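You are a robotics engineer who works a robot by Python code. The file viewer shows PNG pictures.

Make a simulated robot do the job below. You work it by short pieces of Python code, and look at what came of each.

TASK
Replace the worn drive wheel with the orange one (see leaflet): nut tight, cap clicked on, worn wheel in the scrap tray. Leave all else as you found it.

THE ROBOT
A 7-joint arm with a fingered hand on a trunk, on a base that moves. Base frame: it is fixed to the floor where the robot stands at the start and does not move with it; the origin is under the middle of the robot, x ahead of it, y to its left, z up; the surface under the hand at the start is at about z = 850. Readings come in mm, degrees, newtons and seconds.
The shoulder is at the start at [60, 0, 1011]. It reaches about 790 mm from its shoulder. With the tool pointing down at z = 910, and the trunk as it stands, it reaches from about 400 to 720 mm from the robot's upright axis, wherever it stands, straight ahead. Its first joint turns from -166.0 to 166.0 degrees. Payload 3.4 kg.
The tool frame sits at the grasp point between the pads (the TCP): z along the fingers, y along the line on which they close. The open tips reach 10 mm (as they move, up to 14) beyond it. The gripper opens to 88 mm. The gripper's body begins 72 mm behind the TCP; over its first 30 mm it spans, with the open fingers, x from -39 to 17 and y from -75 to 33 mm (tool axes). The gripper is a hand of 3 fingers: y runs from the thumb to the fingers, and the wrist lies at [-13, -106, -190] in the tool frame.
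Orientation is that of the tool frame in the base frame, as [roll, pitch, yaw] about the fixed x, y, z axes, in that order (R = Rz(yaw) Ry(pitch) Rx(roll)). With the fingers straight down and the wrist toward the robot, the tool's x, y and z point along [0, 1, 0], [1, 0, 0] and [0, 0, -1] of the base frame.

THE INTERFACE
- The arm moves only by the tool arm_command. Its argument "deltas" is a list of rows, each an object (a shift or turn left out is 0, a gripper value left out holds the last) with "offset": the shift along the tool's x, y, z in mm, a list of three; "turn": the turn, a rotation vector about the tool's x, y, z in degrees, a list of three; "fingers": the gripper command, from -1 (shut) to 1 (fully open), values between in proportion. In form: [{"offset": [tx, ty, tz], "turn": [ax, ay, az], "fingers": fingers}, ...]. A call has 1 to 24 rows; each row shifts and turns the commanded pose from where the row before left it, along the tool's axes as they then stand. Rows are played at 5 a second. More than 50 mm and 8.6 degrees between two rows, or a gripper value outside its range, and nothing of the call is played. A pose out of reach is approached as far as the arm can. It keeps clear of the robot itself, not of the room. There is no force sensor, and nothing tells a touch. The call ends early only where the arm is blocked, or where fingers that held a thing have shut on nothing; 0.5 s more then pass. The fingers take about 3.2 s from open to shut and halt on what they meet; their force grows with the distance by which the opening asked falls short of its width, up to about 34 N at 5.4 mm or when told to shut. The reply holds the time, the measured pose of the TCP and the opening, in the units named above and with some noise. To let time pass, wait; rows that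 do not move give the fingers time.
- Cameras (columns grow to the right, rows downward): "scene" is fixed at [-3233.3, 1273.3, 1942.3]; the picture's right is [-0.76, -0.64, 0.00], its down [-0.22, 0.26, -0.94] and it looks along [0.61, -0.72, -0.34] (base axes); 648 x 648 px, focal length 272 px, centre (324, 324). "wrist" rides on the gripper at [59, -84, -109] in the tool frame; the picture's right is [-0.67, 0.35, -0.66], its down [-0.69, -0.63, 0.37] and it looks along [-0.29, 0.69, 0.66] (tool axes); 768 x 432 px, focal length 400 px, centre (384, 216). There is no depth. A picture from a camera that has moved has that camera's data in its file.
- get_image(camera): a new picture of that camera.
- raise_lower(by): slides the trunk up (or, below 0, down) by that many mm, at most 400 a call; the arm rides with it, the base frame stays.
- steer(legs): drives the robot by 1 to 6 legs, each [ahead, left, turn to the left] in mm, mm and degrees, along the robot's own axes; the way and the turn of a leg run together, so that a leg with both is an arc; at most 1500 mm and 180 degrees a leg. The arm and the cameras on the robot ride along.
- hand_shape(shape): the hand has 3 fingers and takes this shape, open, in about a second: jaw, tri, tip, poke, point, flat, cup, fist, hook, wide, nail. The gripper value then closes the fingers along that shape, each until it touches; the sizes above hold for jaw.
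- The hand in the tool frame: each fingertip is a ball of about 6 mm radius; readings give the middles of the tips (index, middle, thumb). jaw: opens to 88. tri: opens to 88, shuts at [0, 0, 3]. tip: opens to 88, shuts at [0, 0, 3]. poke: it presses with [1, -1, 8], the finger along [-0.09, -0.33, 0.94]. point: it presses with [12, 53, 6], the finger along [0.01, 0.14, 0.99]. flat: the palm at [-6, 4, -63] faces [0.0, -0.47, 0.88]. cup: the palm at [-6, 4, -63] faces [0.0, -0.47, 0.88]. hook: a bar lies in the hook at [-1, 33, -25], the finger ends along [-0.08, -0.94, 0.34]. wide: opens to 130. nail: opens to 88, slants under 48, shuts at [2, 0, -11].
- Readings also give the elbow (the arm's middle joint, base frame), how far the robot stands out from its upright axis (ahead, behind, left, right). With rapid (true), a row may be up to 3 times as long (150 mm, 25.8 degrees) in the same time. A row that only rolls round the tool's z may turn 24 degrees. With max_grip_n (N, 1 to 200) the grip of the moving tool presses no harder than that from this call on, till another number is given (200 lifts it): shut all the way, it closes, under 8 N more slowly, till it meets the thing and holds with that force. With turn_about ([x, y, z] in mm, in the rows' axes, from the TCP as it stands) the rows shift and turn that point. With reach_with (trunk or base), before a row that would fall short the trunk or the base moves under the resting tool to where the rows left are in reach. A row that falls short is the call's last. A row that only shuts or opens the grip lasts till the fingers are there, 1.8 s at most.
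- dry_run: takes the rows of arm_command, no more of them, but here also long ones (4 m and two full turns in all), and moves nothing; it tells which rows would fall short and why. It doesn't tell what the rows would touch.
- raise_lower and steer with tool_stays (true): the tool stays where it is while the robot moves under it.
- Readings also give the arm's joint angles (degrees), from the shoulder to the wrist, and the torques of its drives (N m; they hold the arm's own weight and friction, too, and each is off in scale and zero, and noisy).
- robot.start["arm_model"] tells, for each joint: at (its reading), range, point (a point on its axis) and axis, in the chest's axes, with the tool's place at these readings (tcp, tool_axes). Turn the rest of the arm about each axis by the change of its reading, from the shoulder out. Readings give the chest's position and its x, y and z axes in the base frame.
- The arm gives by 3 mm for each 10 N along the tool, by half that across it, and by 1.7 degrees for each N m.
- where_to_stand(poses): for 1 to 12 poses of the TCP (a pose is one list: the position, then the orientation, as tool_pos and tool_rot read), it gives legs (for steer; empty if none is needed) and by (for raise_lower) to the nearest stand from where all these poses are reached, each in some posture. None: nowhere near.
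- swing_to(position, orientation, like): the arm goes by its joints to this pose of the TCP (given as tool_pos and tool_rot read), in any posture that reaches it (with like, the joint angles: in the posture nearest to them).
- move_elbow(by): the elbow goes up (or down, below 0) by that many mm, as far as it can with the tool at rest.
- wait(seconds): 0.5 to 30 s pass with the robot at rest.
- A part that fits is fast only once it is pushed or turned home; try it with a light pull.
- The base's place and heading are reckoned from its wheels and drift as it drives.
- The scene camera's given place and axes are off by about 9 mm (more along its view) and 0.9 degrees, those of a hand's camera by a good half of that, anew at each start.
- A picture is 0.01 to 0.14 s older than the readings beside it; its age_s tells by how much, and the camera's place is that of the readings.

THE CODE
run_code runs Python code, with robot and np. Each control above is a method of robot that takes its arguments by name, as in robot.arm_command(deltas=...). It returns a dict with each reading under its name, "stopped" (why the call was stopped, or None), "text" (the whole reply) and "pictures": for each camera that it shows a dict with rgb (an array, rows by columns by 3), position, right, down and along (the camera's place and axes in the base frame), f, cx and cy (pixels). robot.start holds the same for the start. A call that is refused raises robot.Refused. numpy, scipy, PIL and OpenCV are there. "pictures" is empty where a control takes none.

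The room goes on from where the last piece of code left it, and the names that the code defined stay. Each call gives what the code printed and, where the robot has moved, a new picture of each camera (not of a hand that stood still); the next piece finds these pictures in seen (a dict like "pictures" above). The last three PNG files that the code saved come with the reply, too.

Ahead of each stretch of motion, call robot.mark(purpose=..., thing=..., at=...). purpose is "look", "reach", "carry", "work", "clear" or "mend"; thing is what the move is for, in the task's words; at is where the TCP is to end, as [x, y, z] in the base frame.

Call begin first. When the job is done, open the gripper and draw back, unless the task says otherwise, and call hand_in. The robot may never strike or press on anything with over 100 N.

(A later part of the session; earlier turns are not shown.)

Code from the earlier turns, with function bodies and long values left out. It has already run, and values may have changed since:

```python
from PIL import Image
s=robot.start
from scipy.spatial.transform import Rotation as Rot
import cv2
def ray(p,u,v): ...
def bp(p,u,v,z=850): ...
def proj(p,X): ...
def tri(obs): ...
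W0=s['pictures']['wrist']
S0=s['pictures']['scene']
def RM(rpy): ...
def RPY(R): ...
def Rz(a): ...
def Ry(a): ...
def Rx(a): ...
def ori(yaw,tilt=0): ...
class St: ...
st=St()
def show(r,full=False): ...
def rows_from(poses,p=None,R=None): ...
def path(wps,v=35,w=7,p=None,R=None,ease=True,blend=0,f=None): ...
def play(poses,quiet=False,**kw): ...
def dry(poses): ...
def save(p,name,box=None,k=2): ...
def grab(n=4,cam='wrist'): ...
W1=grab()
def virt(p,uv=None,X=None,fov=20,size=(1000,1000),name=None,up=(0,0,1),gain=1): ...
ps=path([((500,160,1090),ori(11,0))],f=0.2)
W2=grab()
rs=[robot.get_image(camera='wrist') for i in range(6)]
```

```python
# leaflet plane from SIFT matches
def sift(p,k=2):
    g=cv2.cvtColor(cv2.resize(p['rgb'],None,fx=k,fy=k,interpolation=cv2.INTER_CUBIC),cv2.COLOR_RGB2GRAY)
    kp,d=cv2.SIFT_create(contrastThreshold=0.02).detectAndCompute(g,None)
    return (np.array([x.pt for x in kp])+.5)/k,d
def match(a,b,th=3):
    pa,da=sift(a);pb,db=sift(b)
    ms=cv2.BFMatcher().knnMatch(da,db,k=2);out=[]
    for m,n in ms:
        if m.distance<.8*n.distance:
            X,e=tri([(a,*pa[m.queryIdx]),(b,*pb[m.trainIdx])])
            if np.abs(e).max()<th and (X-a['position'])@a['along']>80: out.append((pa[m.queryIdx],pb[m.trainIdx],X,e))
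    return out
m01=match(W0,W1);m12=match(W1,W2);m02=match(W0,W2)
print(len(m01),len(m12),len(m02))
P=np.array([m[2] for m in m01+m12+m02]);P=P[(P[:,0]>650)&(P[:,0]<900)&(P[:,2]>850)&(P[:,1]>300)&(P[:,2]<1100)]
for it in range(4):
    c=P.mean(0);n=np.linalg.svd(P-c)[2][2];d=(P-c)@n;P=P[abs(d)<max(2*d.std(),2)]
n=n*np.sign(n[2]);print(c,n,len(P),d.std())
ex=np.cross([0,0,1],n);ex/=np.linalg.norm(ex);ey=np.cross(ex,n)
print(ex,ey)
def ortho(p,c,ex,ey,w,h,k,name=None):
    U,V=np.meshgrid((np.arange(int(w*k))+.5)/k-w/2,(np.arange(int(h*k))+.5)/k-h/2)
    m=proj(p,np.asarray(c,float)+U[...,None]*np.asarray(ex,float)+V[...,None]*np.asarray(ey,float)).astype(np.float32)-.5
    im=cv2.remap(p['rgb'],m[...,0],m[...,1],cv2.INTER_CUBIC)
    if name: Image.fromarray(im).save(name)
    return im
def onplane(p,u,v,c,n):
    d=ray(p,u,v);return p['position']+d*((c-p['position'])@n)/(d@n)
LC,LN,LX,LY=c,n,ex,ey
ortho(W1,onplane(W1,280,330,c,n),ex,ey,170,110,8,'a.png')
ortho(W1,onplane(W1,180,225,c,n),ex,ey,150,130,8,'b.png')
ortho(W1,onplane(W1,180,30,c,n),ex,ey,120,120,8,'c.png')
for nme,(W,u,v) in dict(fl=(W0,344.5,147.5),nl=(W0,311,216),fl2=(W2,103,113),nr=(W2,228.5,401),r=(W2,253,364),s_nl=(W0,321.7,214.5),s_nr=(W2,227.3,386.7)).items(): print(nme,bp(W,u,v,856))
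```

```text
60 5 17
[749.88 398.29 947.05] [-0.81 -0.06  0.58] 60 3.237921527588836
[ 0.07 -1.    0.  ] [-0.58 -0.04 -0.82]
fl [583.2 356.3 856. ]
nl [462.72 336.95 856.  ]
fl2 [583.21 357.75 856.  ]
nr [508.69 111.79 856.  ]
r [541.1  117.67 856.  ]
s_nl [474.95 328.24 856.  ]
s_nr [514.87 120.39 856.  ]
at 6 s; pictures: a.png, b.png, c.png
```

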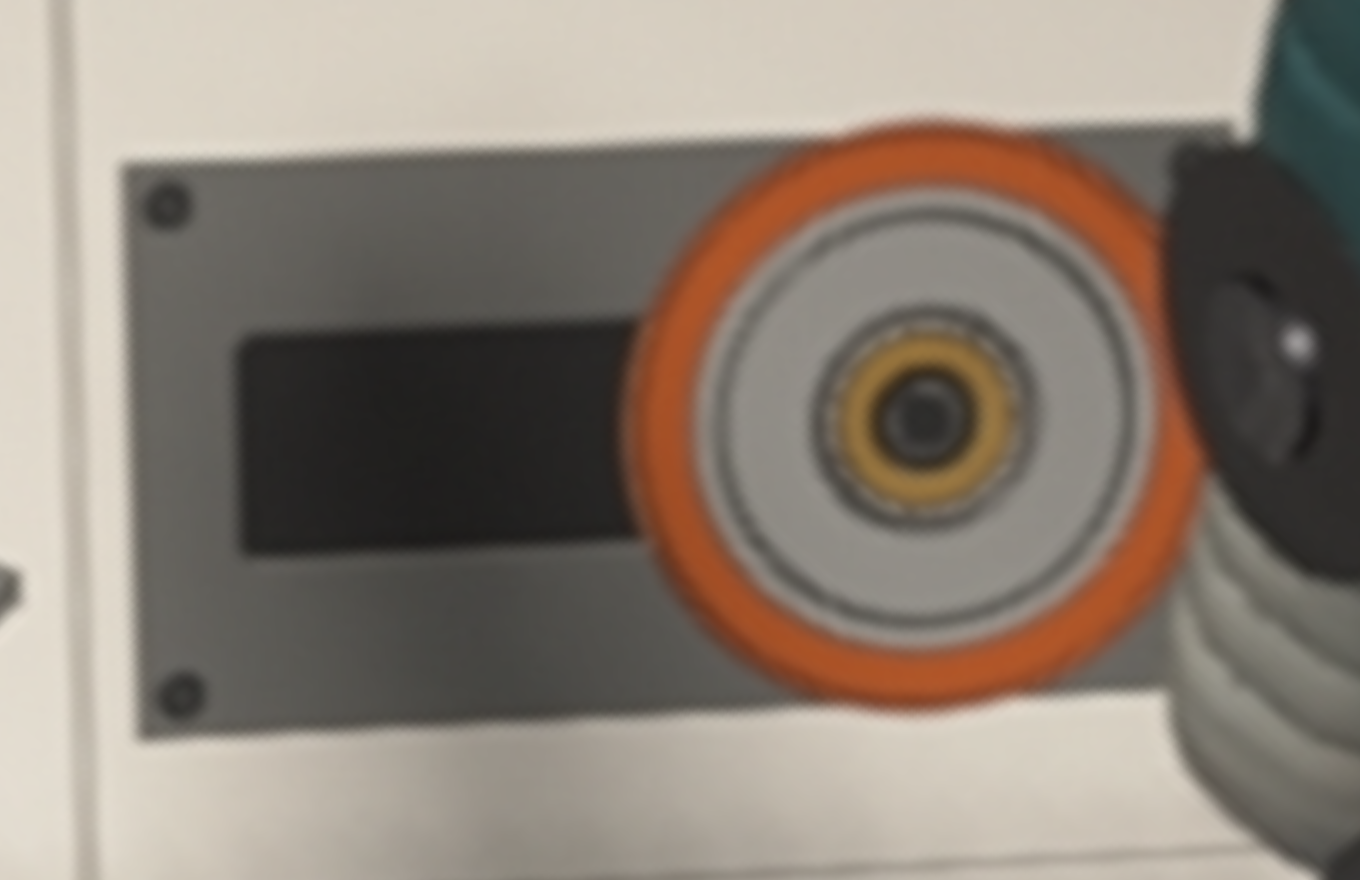

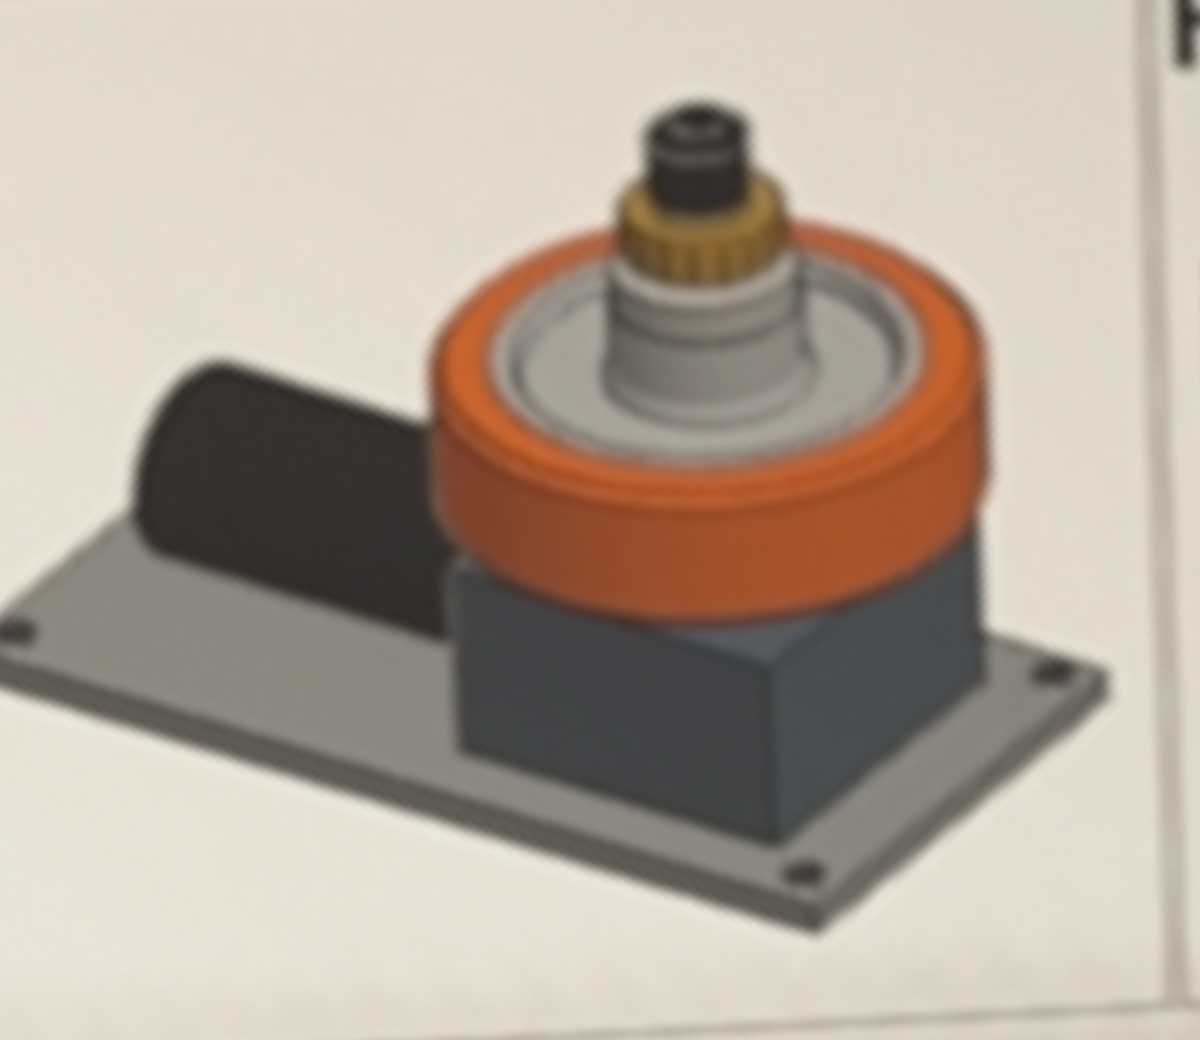

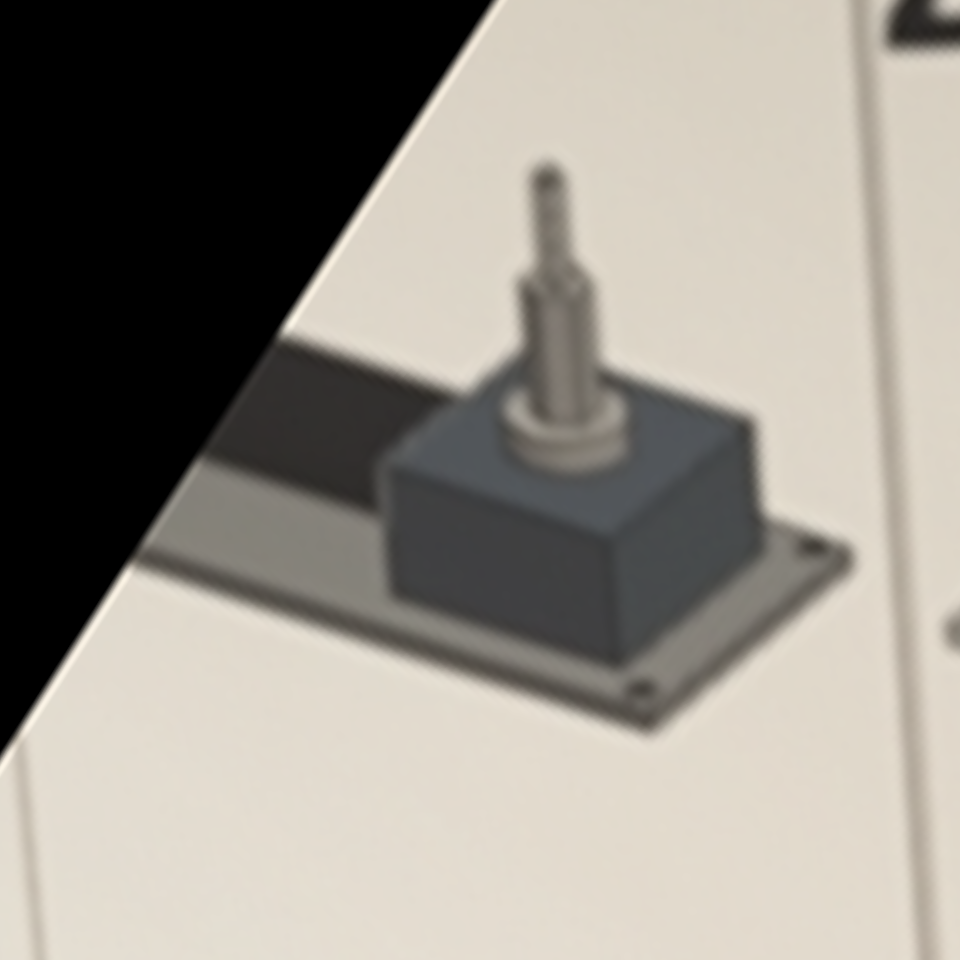

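```python
from PIL import ImageDraw
def circ(c,r,n=72,R=np.eye(3)):
    a=np.linspace(0,2*np.pi,n+1);return np.asarray(c,float)+(np.c_[r*np.cos(a),r*np.sin(a),0*a])@R.T
def overlay(q,curves,name,pts=()):
    im=Image.fromarray(q['rgb']);d=ImageDraw.Draw(im)
    cols=['red','lime','cyan','yellow','magenta','blue','white','orange']
    for i,cv in enumerate(curves):
        uv=proj(q,cv)
        for u,v in uv: d.ellipse((u-1,v-1,u+1,v+1),fill=cols[i%8])
    for X in pts:
        u,v=proj(q,X);d.line((u-6,v,u+6,v),fill='red');d.line((u,v-6,u,v+6),fill='red')
    im.save(name)
AX=np.array([554.5,187.3])
q=virt(W2,X=(*AX,975),fov=30,size=(1100,1100),gain=1.3,name='b.png')
overlay(q,[circ((*AX,z),r) for z,r in((950,47.5),(966,21),(975,21),(988,18),(1008,11))],'a.png',[(*AX,z) for z in range(940,1021,10)])
```

```text
at 6 s; pictures: b.png, a.png
```

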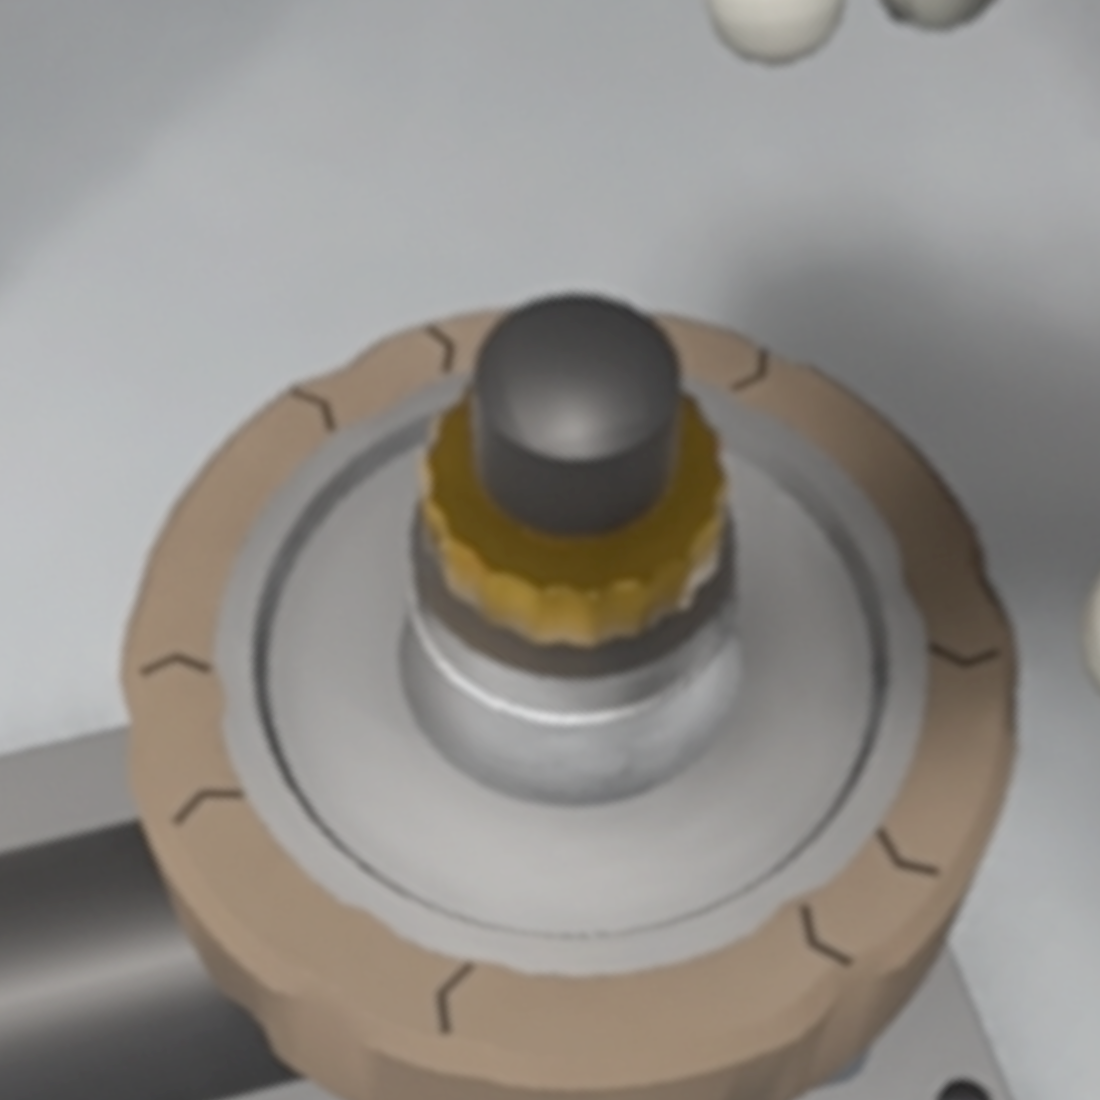

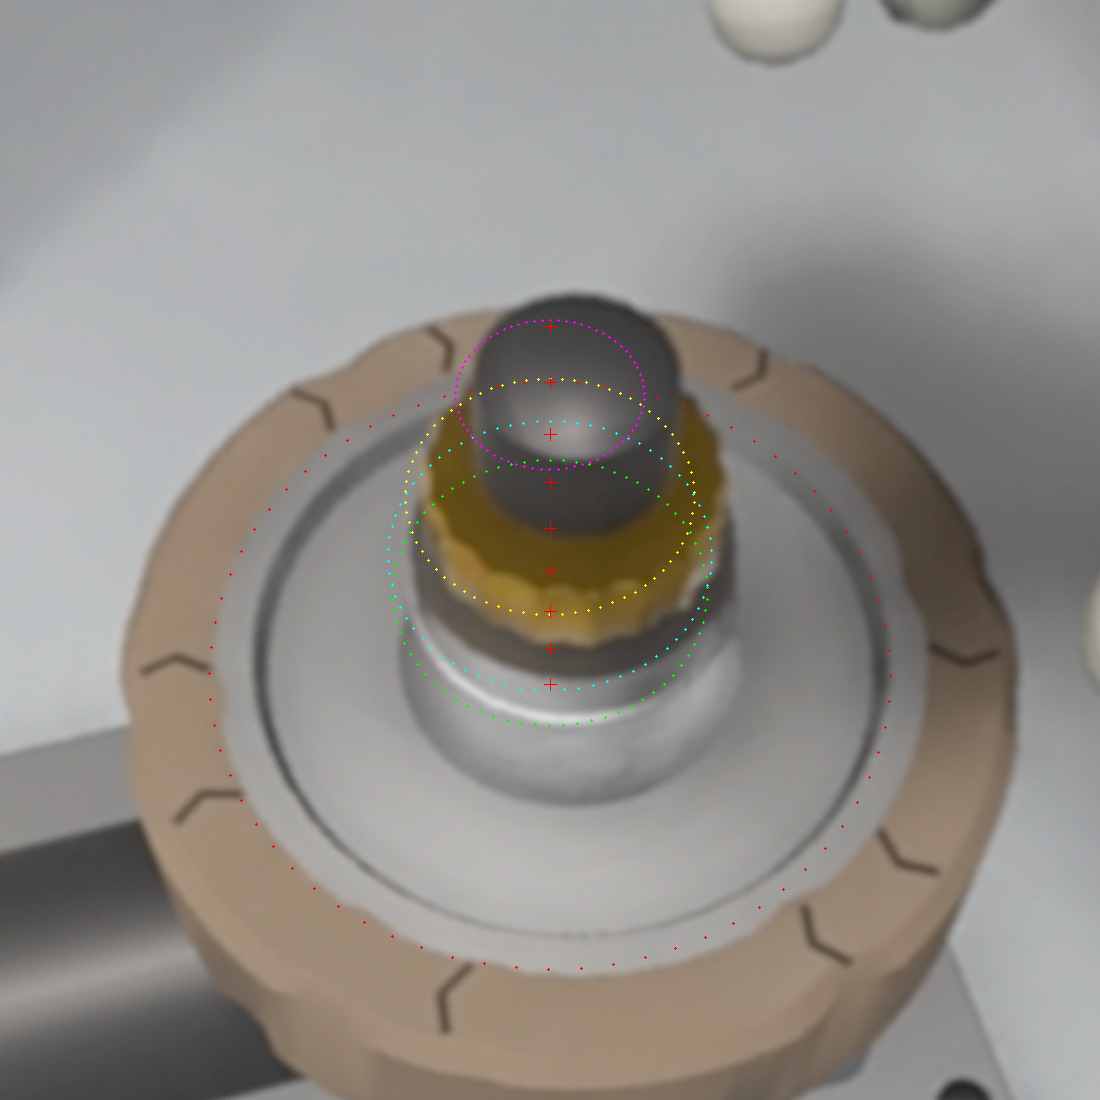

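```python
for z in(850,875):
    print(z,[bp(W2,u,v,z) for u,v in((421,430),(424,386),(444,430),(543,430),(535,340),(518,430))],[bp(W0,u,v,z) for u,v in((546,328),(587,337),(592,334))])
q=virt(W0,X=(499,563,875),fov=24,size=(1100,1100),name='b.png')
OW=np.array([499,563.])
overlay(q,[circ((*OW,z),r) for z,r in((852,62.5),(878,62.5),(880,49),(898,21))],'a.png',[(*OW,z) for z in range(850,901,10)])
print(st.last['stands out'],st.last['elbow'])
Image.fromarray(seen['scene']['rgb']).crop((110,250,250,400)).resize((1120,1200),Image.BICUBIC).save('c.png')
```

```text
850 [array([630.24, -71.11, 850.  ]), array([670.14, -49.51, 850.  ]), array([ 653.51, -100.02,  850.  ]), array([ 786.78, -265.58,  850.  ]), array([ 902.76, -202.94,  850.  ]), array([ 746.81, -215.92,  850.  ])] [array([ 650.16, -118.57,  850.  ]), array([ 730.43, -256.93,  850.  ]), array([ 751.89, -276.63,  850.  ])]
875 [array([614.15, -51.6 , 875.  ]), array([651.18, -31.56, 875.  ]), array([635.74, -78.42, 875.  ]), array([ 759.41, -232.06,  875.  ]), array([ 867.04, -173.93,  875.  ]), array([ 722.32, -185.98,  875.  ])] [array([616.91, -80.93, 875.  ]), array([ 691.45, -209.42,  875.  ]), array([ 711.38, -227.71,  875.  ])]
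[560.0, 245.0, 239.0, 237.0] [99.2, 42.0, 1267.6]
at 6 s; pictures: b.png, a.png, c.png
```

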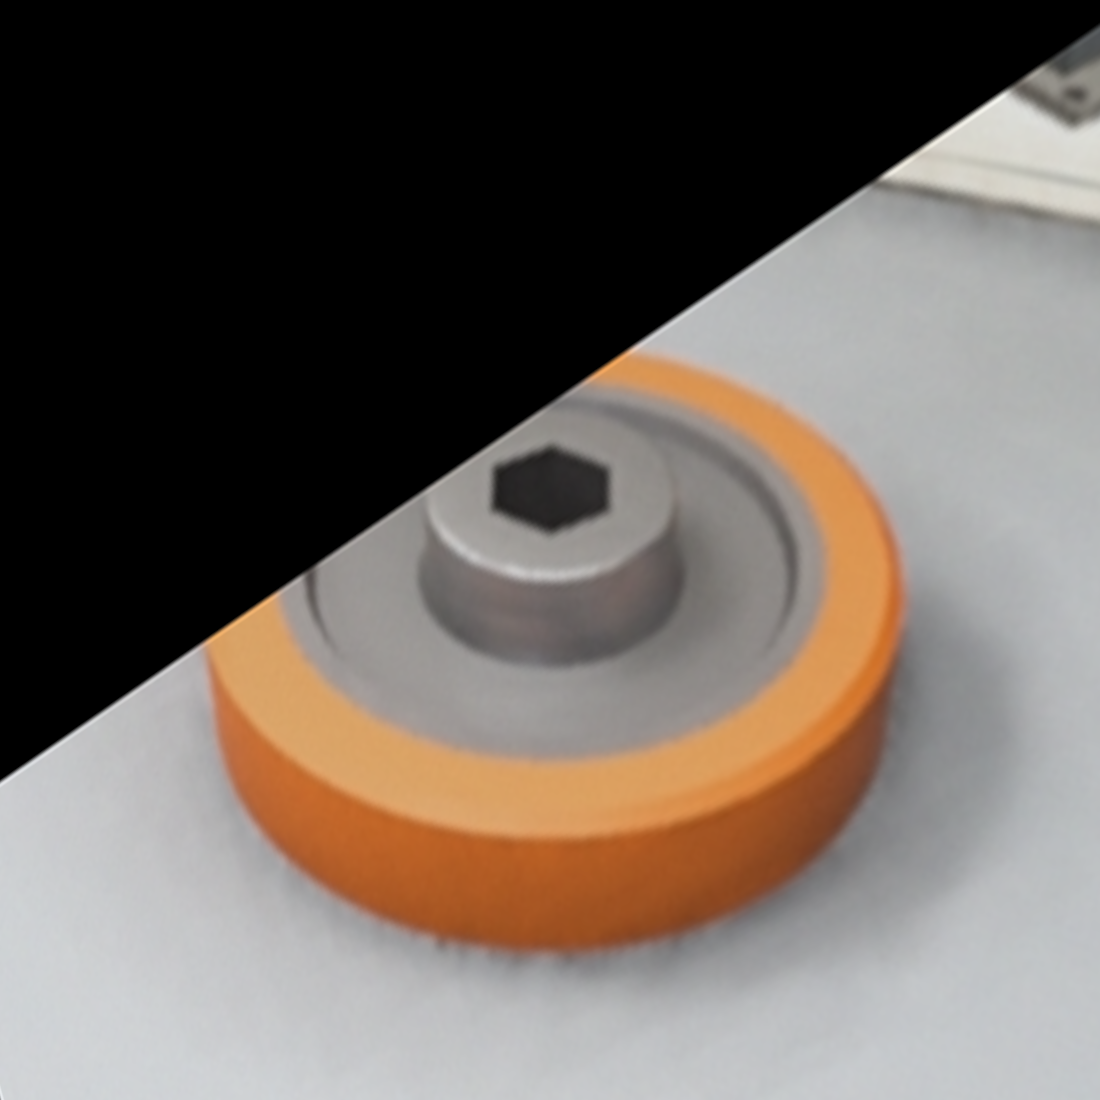

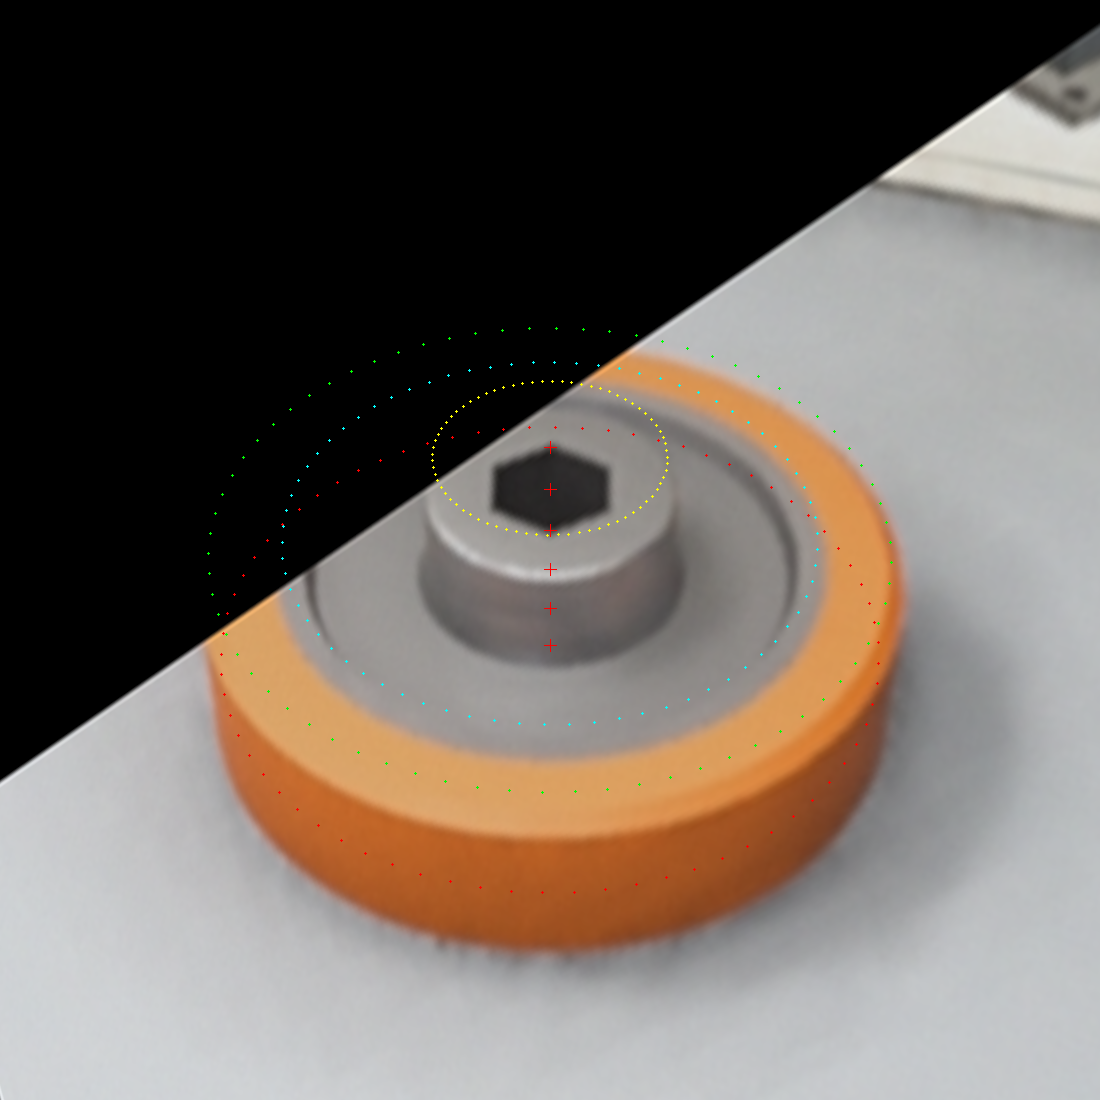

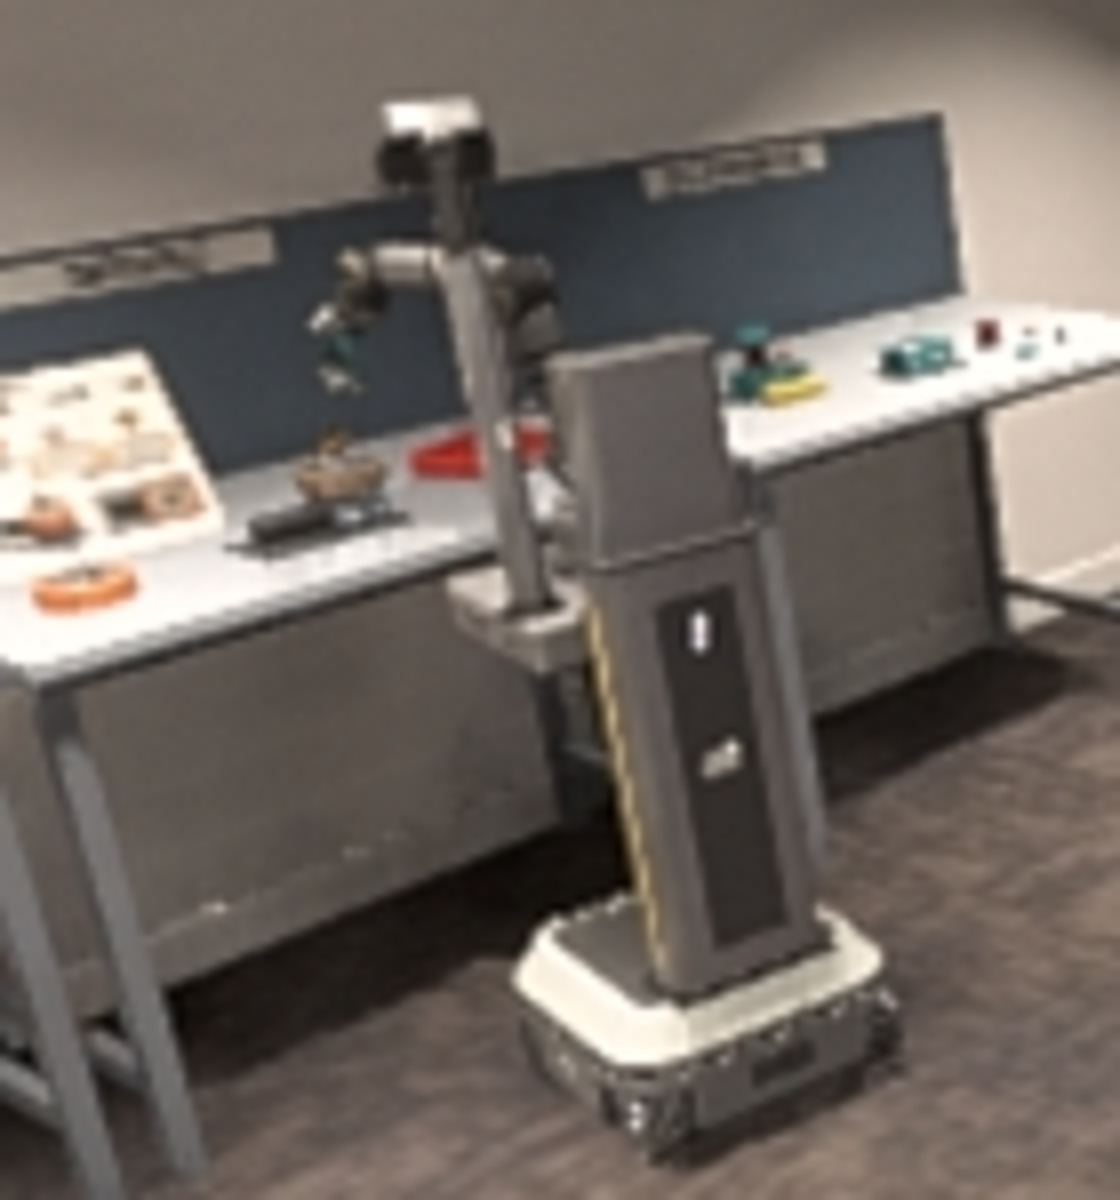

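```python
from scipy.optimize import least_squares
am=s['arm_model'];A_at=np.array(am['at']);A_p=np.array(am['point']);A_ax=np.array(am['axis']);A_ax/=np.linalg.norm(A_ax,axis=1)[:,None];A_rg=np.array(am['range'])
def fk(q,chest=np.array([-1,0.5,1010.7]),Rc=np.eye(3),full=False):
    R=np.eye(3);t=np.zeros(3);pts=[];axs=[]
    for i in range(7):
        pts.append(Rc@(R@A_p[i]+t)+chest);axs.append(Rc@R@A_ax[i])
        Ri=Rot.from_rotvec(A_ax[i]*np.radians(q[i]-A_at[i])).as_matrix()
        t=t+R@(A_p[i]-Ri@A_p[i]);R=R@Ri
    P=Rc@(R@np.array(am['tcp'])+t)+chest;Q=Rc@R@np.array(am['tool_axes']).T
    return (P,Q,np.array(pts),np.array(axs)) if full else (P,Q)
for r_ in [s]+st.log:
    P,Q=fk(r_['joint angles']);print(P,RPY(Q),r_['tool_pos'],r_['tool_rot'])
def ik(P,Q,q0,chest,Rc=np.eye(3)):
    def f(q):
        p,R=fk(q,chest,Rc);return np.r_[p-P,Rot.from_matrix(R@Q.T).as_rotvec()*300,(q-q0)*.01]
    o=least_squares(f,np.clip(q0,A_rg[:,0]+.1,A_rg[:,1]-.1),bounds=A_rg.T,max_nfev=40);return o.x,np.linalg.norm(o.fun[:6])
for ch in ([80,120,1011],[80,120,1100]):
    ch=np.array(ch,float);print(ch)
    for sg in(1,-1):
        q=np.array(st.last['joint angles'])
        for y in range(0,181,10):
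            q,e=ik(np.array([554,184,988.]),ori(10+sg*y),q,ch)
            if y%30==0 or e>1: print(10+sg*y,q.round(),round(e,1))
            if e>1: break
    print('tray',ik(np.array([740,-110,915.]),ori(-20),np.array(st.last['joint angles']),ch))
    print('ow',ik(np.array([485,556,895.]),ori(45),np.array(st.last['joint angles']),ch))
def pose(P,y): return [float(x) for x in P]+[float(x) for x in RPY(ori(y))]
print(robot.where_to_stand(poses=[pose((740,-110,915),-20),pose((485,556,895),45),pose((554,184,988),-90),pose((554,184,988),110),pose((554,184,1090),10)])['text'])
# scene camera rough correction
Xs=np.array([[485,556,880],[554,184,940],[498,159,1087],[697,316,853]]);uv=np.array([[110+85/8,250+583/8],[110+340/8,250+478/8],[110+345/8,250+387/8],[110+222/8,250+532/8]])
def scam(x):
    R=Rot.from_rotvec(x).as_matrix();p=dict(S0)
    for k in('right','down','along'):p[k]=R@S0[k]
    return p
o=least_squares(lambda x:np.r_[(proj(scam(x),Xs)-uv).ravel(),x*30],np.zeros(3));print(np.degrees(o.x),o.fun);SC=scam(o.x)
print('shelf',bp(SC,165.9,323.1,857),bp(SC,165.9,323.1,830),'leg',bp(SC,110+185/8,250+1175/8,0),bp(SC,110+555/8,250+830/8,0))
```

```text
[ 269.65  347.3  1091.41] [-179.91   -0.06   90.  ] [269.6, 349.5, 1091.2] [179.8, 0.1, 90.1]
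[ 520.45  426.31 1134.81] [158.33  -0.6  102.94] [519.5, 428.7, 1134.3] [158.4, -0.5, 103.1]
[ 499.25  158.12 1088.35] [-179.81   -0.41  100.99] [498.3, 159.3, 1087.2] [-179.9, -0.4, 100.9]
[  80.  120. 1011.]
10 [109.   9. 120. 118. -14.  30.   7.] 0.0
40 [ 81.  30.  95. 112. -15.  39. -25.] 0.0
70 [ 68.  47.  90.  99. -20.  58. -51.] 0.0
100 [ 54.  58.  88.  82. -23.  81. -74.] 0.0
130 [ 39.  64.  86.  65. -27. 104. -96.] 0.0
160 [  11.   46.   31.   54.   -0.  115. -142.] 3.8
10 [109.   9. 120. 118. -14.  30.   7.] 0.0
-20 [116.   3. 133. 116. -38.  41.  60.] 0.0
-50 [115.  -9. 134. 106. -34.  58.  86.] 0.0
-80 [119. -24. 133.  91. -20.  77. 101.] 0.0
-110 [128. -37. 133.  74.  -6.  96. 117.] 0.0
-140 [139. -48. 132.  58.   9. 115. 137.] 0.0
-150 [148. -43. 147.  59.   5. 115. 151.] 9.6
tray (array([164.  , -77.81,  90.02,  66.64,  99.53,  60.65, -35.4 ]), np.float64(25.76177241570807))
ow (array([ 99.91, -37.27, 141.77,  89.34,  37.68,  26.11, -18.87]), np.float64(0.006884153807537653))
[  80.  120. 1100.]
10 [123.  -8. 127. 126.  36.  14. -35.] 0.0
40 [143. -13. 138. 120.  62.  37. -89.] 0.0
70 [ 153.  -24.  142.  107.   60.   62. -112.] 0.0
100 [ 160.  -34.  147.   90.   53.   82. -129.] 0.0
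130 [ 160.  -44.  147.   74.   45.   99. -147.] 0.0
160 [ 157.  -51.  147.   63.   34.  109. -168.] 0.0
170 [ 156.  -54.  147.   57.   31.  112. -172.] 13.9
10 [123.  -8. 127. 126.  36.  14. -35.] 0.0
-20 [ 90. -35.  95. 124.  38.  23.   5.] 0.0
-50 [ 91. -59.  91. 114.  39.  46.  40.] 0.0
-80 [100. -71.  91.  99.  37.  70.  69.] 0.0
-110 [113. -75.  91.  83.  38.  93.  93.] 0.0
-140 [126. -77.  93.  68.  45. 113. 119.] 0.0
-170 [142. -62. 123.  60.  36. 115. 158.] 0.0
tray (array([164.  , -84.  ,  97.35,  68.56, 104.97,  52.6 , -40.29]), np.float64(23.135625808764832))
ow (array([101.33, -48.11, 143.94,  91.19,  62.9 ,  18.07, -39.74]), np.float64(0.07523448230658777))
legs: [[150.0, 75.0, 0.0]]
by: 100.0
[0.56 0.05 0.34] [-0.36  0.11 -0.31 -0.19  0.33  0.22  0.34 -0.13  0.29  0.02  0.18]
shelf [139.97 195.52 857.  ] [223.89 168.71 830.  ] leg [323.   663.42   0.  ] [1091.98 -205.14    0.  ]
at 6 s; pictures: scene, wrist
```

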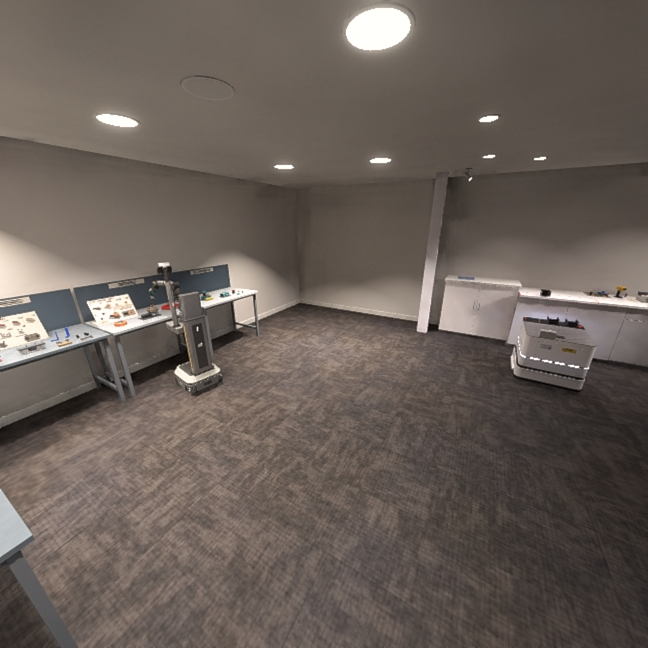

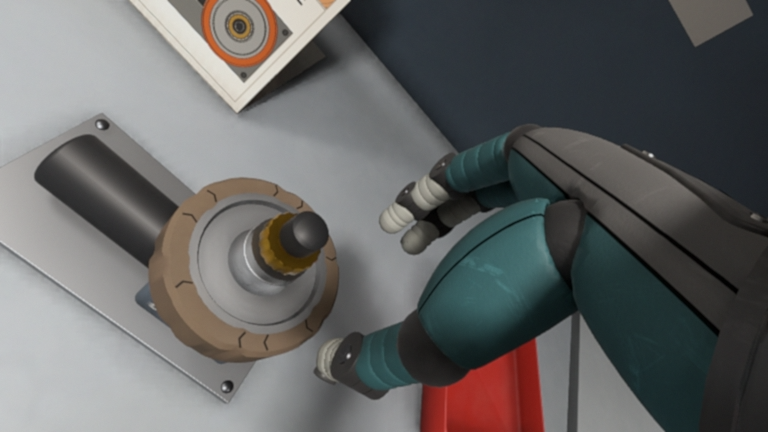

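```python
robot.mark(purpose='reach',thing='cap',at=[554,184,1005])
r=robot.steer(legs=[[80,75,0]],tool_stays=True);st.last=r;st.log.append(r)
print(r['text'])
W3=grab()
print(W3['position'],W2['position'])
AX=np.array([554.3,184.3])
q=virt(W3,X=(*AX,975),fov=30,size=(1100,1100),gain=1.3)
STK=((950,49),(968,21.5),(977,21.5),(992,18.5),(1011,12))
overlay(q,[circ((*AX,z),r) for z,r in STK],'a.png',[(*AX,z) for z in range(940,1021,10)])
```

```text
time: 8.8
tool_pos: [499.9, 158.8, 1090.1]
tool_rot: [-180.0, -0.4, 100.9]
opening: 53.4
shape: jaw
fingertips: [[5.1, 32.0, 4.0], [-8.4, 32.2, 3.2], [0.8, -33.4, 3.2]]
joint angles: [107.4, 29.4, 136.0, 112.8, -35.5, 55.3, 27.0]
joint torques: [-0.4, -0.12, 2.51, -4.89, -0.07, -0.28, -0.06]
elbow: [131.0, -33.4, 1247.1]
trunk travel left (down, up): [-484.0, 106.0]
robot x, y, heading: [78.9, 76.1, 0.3]
stands out: [480.0, 277.0, 280.0, 280.0]
chest position: [80.5, 76.6, 1010.2]
chest axes: [[1.0, -0.0006, 0.0006], [0.0006, 1.0, -0.0003], [-0.0006, 0.0003, 1.0]]
[ 406.4  201.4 1198.7] [ 406.9  199.7 1197. ]
at 9 s; pictures: scene, wrist, a.png
```

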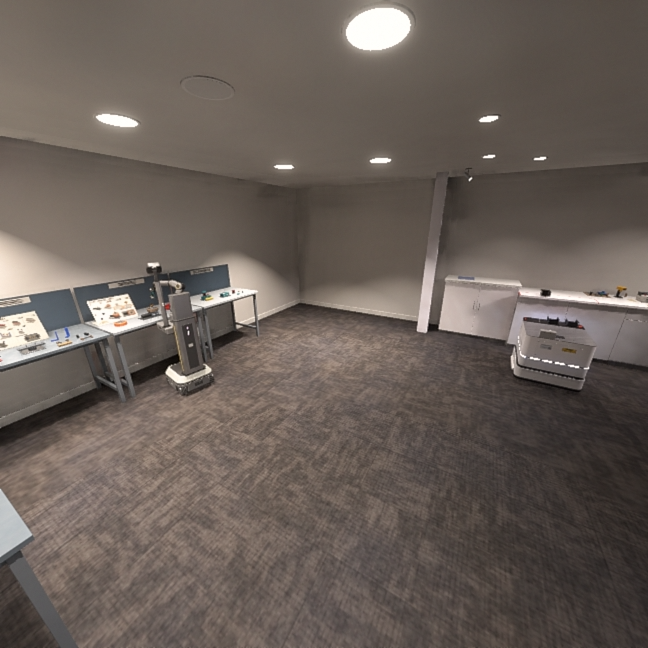

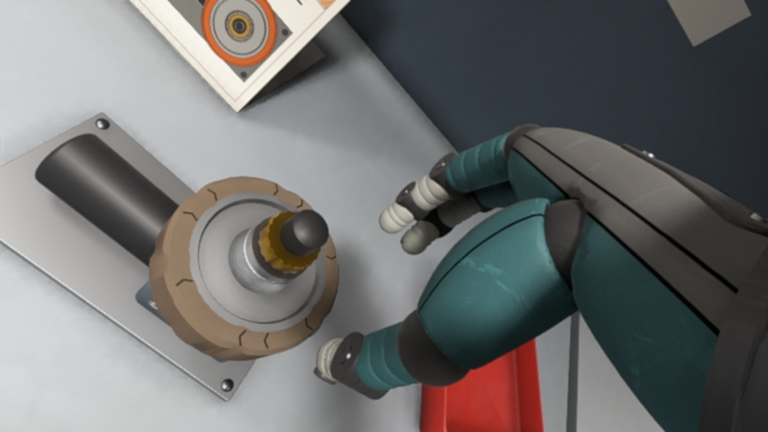

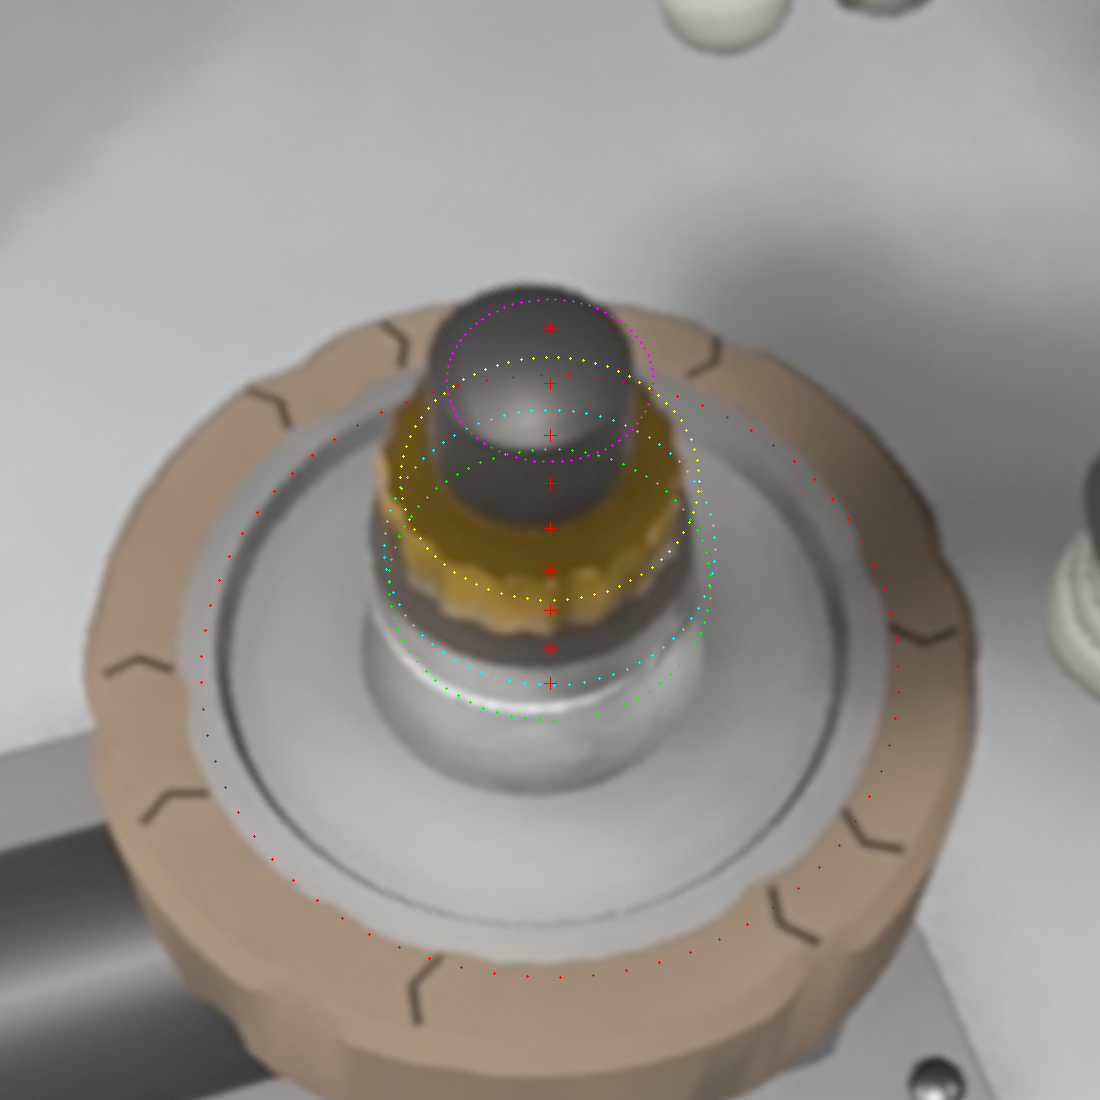

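```python
CH=np.array([80.0,76.3,1010.6])
st.views=[]
def look(name=None):
    W=grab();W['r']=st.last;W['cmd']=(st.p.copy(),st.R.copy());st.views.append(W)
    P,Q=fk(st.last['joint angles'],CH);print('   fk',P,RPY(Q),'cam in fk tool',Q.T@(W['position']-P),'view',len(st.views)-1)
    return W
W3=look()
def fo(mm): return float(np.clip(mm/44.-1,-1,1))
r=play(path([((555,186,1045),ori(-25))],v=20,f=fo(48)))
W4=look()
AX=np.array([555.5,186])
q=virt(W4,X=(*AX,985),fov=40,size=(1100,1100),gain=1.3)
overlay(q,[circ((*AX,z),r) for z,r in STK],'a.png',[(*AX,z) for z in range(940,1021,10)])
```

```text
fk [ 501.02  158.49 1088.25] [-179.94   -0.39  100.85] cam in fk tool [  60.69  -84.96 -109.96] view 0
t 11.4 pos [553.9, 187.0, 1042.7] rot [180.0, -0.2, 64.8] open 46.9 stopped None
   q [98.0, -0.2, 122.3, 103.4, -33.3, 55.3, 63.6] tau [-0.41, 1.75, -0.22, -4.6, -0.26, -0.25, -0.02]
   cmd [ 555.  186. 1045.] [180.   0.  65.] tips [[5.6, 29.7, 4.3], [-9.6, 30.0, 3.3], [-0.7, -30.0, 3.1]] chest [80.5, 76.9, 1010.5]
   fk [ 556.12  185.04 1041.72] [-179.82   -0.22   64.96] cam in fk tool [  60.41  -84.69 -109.89] view 1
at 11 s; pictures: scene, wrist, a.png
```

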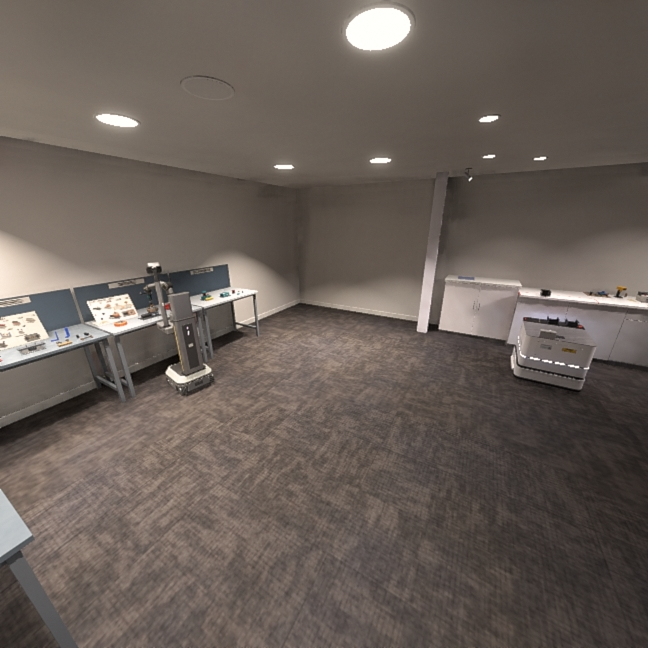

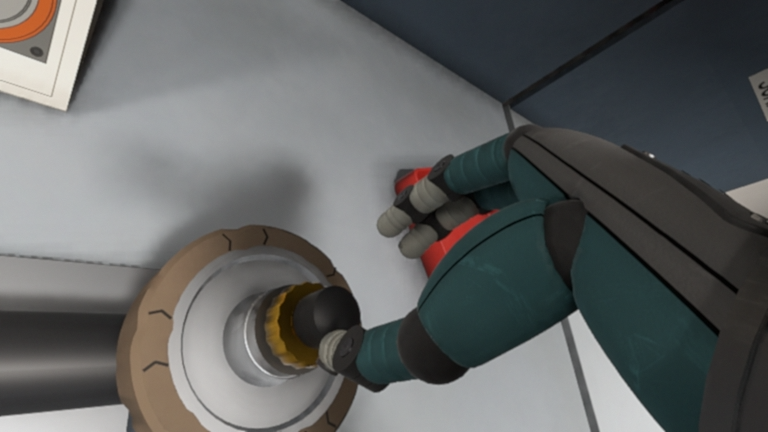

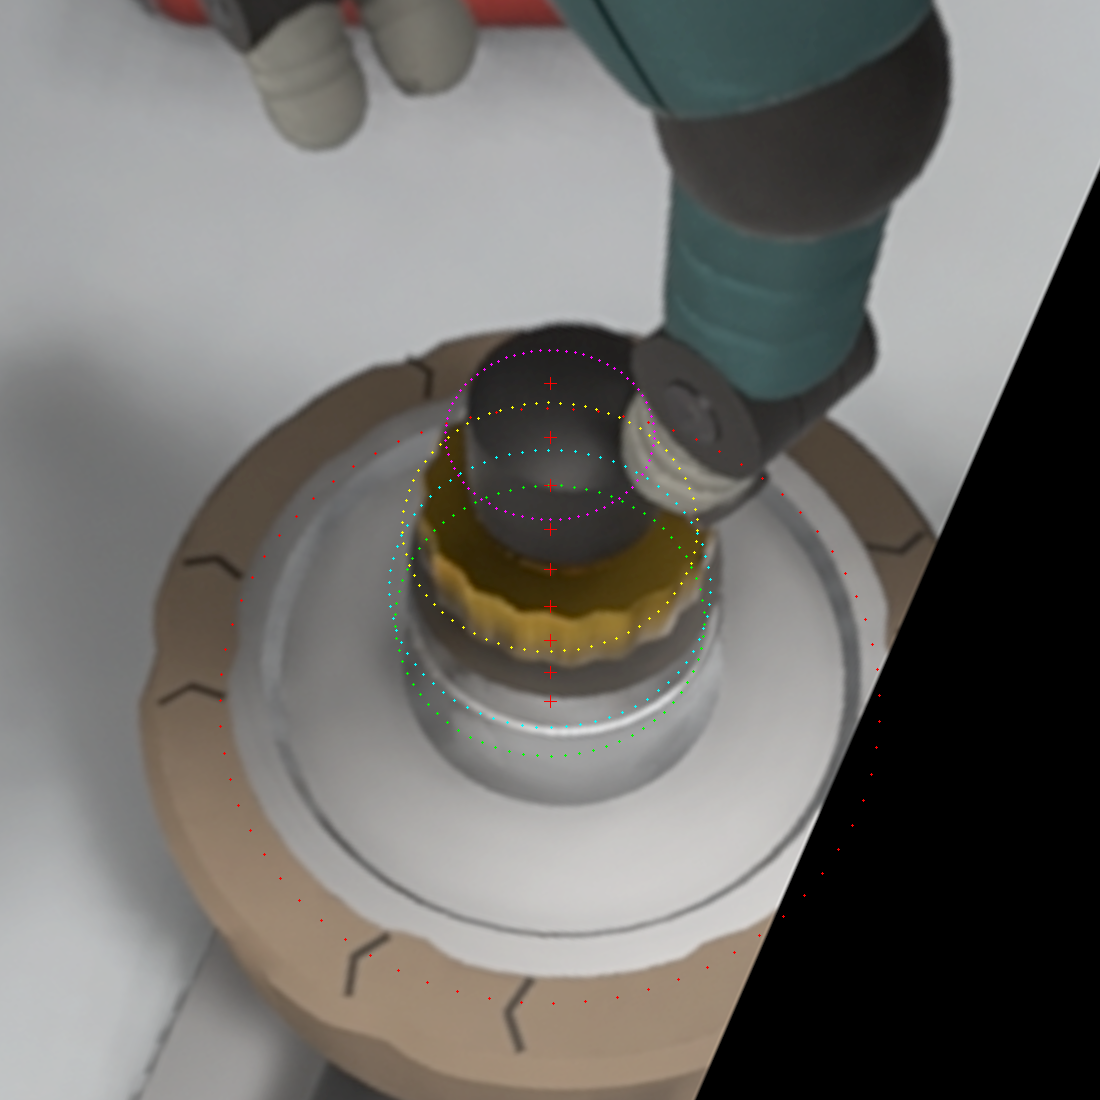

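```python
q3=virt(W3,X=(554.3,184.3,975),fov=30,size=(1100,1100));q4=virt(W4,X=(555.5,186,985),fov=40,size=(1100,1100))
pairs=[((405,344),(217,560)),((281,401),(192,689)),((138,659),(352,958)),((170,796),(509,1013)),((716,360),(429,373)),((866,840),(902,549))]
for a,b in pairs: print(tri([(q3,*a),(q4,*b)]))
print(tri([(W3,238,112.5),(W4,66,111)]))
print('capring',tri([(q3,531,369),(q4,569,408)]))
# nominal camera in tool
Rs=[RM(r_['tool_rot']).T@np.c_[W['right'],W['down'],W['along']] for W,r_ in((W0,s),(W1,st.log[0]),(W2,st.log[1]),(W3,W3['r']),(W4,W4['r']))]
RC=Rot.from_matrix(Rs).mean().as_matrix();PC=np.array([59,-84,-109.])
print([np.degrees(Rot.from_matrix(RC.T@R).as_rotvec()) for R in Rs])
def toolcam(W,PC_=None,RC_=None):
    PC_=PC if PC_ is None else PC_;RC_=RC if RC_ is None else RC_
    return dict(rgb=W['rgb'],position=PC_,right=RC_[:,0],down=RC_[:,1],along=RC_[:,2],f=W['f'],cx=384.,cy=216.)
def ball(q,c,r=6):
    a=np.asarray(c)-q['position'];a/=np.linalg.norm(a);x=np.cross(a,[0,0,1]);x/=np.linalg.norm(x)
    return circ(c,r,36,np.c_[x,np.cross(a,x),a])
for W,r_,n in((W4,W4['r'],'a.png'),(W1,st.log[0],'b.png')):
    q=virt(toolcam(W),X=(0,-10,0),fov=45,size=(1200,1200),up=(0,0,-1),gain=1.3)
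    overlay(q,[ball(q,t) for t in r_['fingertips']],n,r_['fingertips'])
```

```text
(array([603.4 , 199.92, 961.56]), [array([ 3. , -6.4]), array([2.4, 6.8])])
(array([593.96, 218.78, 962.17]), [array([ 2.6, -4.7]), array([1.7, 5.4])])
(array([553.81, 239.49, 960.6 ]), [array([ 6.1, -7.7]), array([ 2.3, 10.3])])
(array([533.04, 235.51, 959.85]), [array([ 6.8, -8.1]), array([ 2.5, 10.9])])
(array([595.22, 154.45, 960.94]), [array([ 2. , -4.6]), array([1.6, 4.4])])
(array([516.68, 147.26, 959.37]), [array([ 4.5, -7.6]), array([2.4, 7.2])])
(array([688.22, 312.87, 871.24]), [array([1. , 0.1]), array([-1.6,  0.5])])
capring (array([ 552.57,  186.3 , 1016.46]), [array([ 3.2, -7. ]), array([2.5, 7.4])])
[array([-0.09, -0.23,  0.01]), array([ 0.12,  0.23, -0.01]), array([-0.05,  0.05,  0.05]), array([-0.07,  0.05, -0.03]), array([ 0.09, -0.1 , -0.02])]
at 11 s; pictures: a.png, b.png
```

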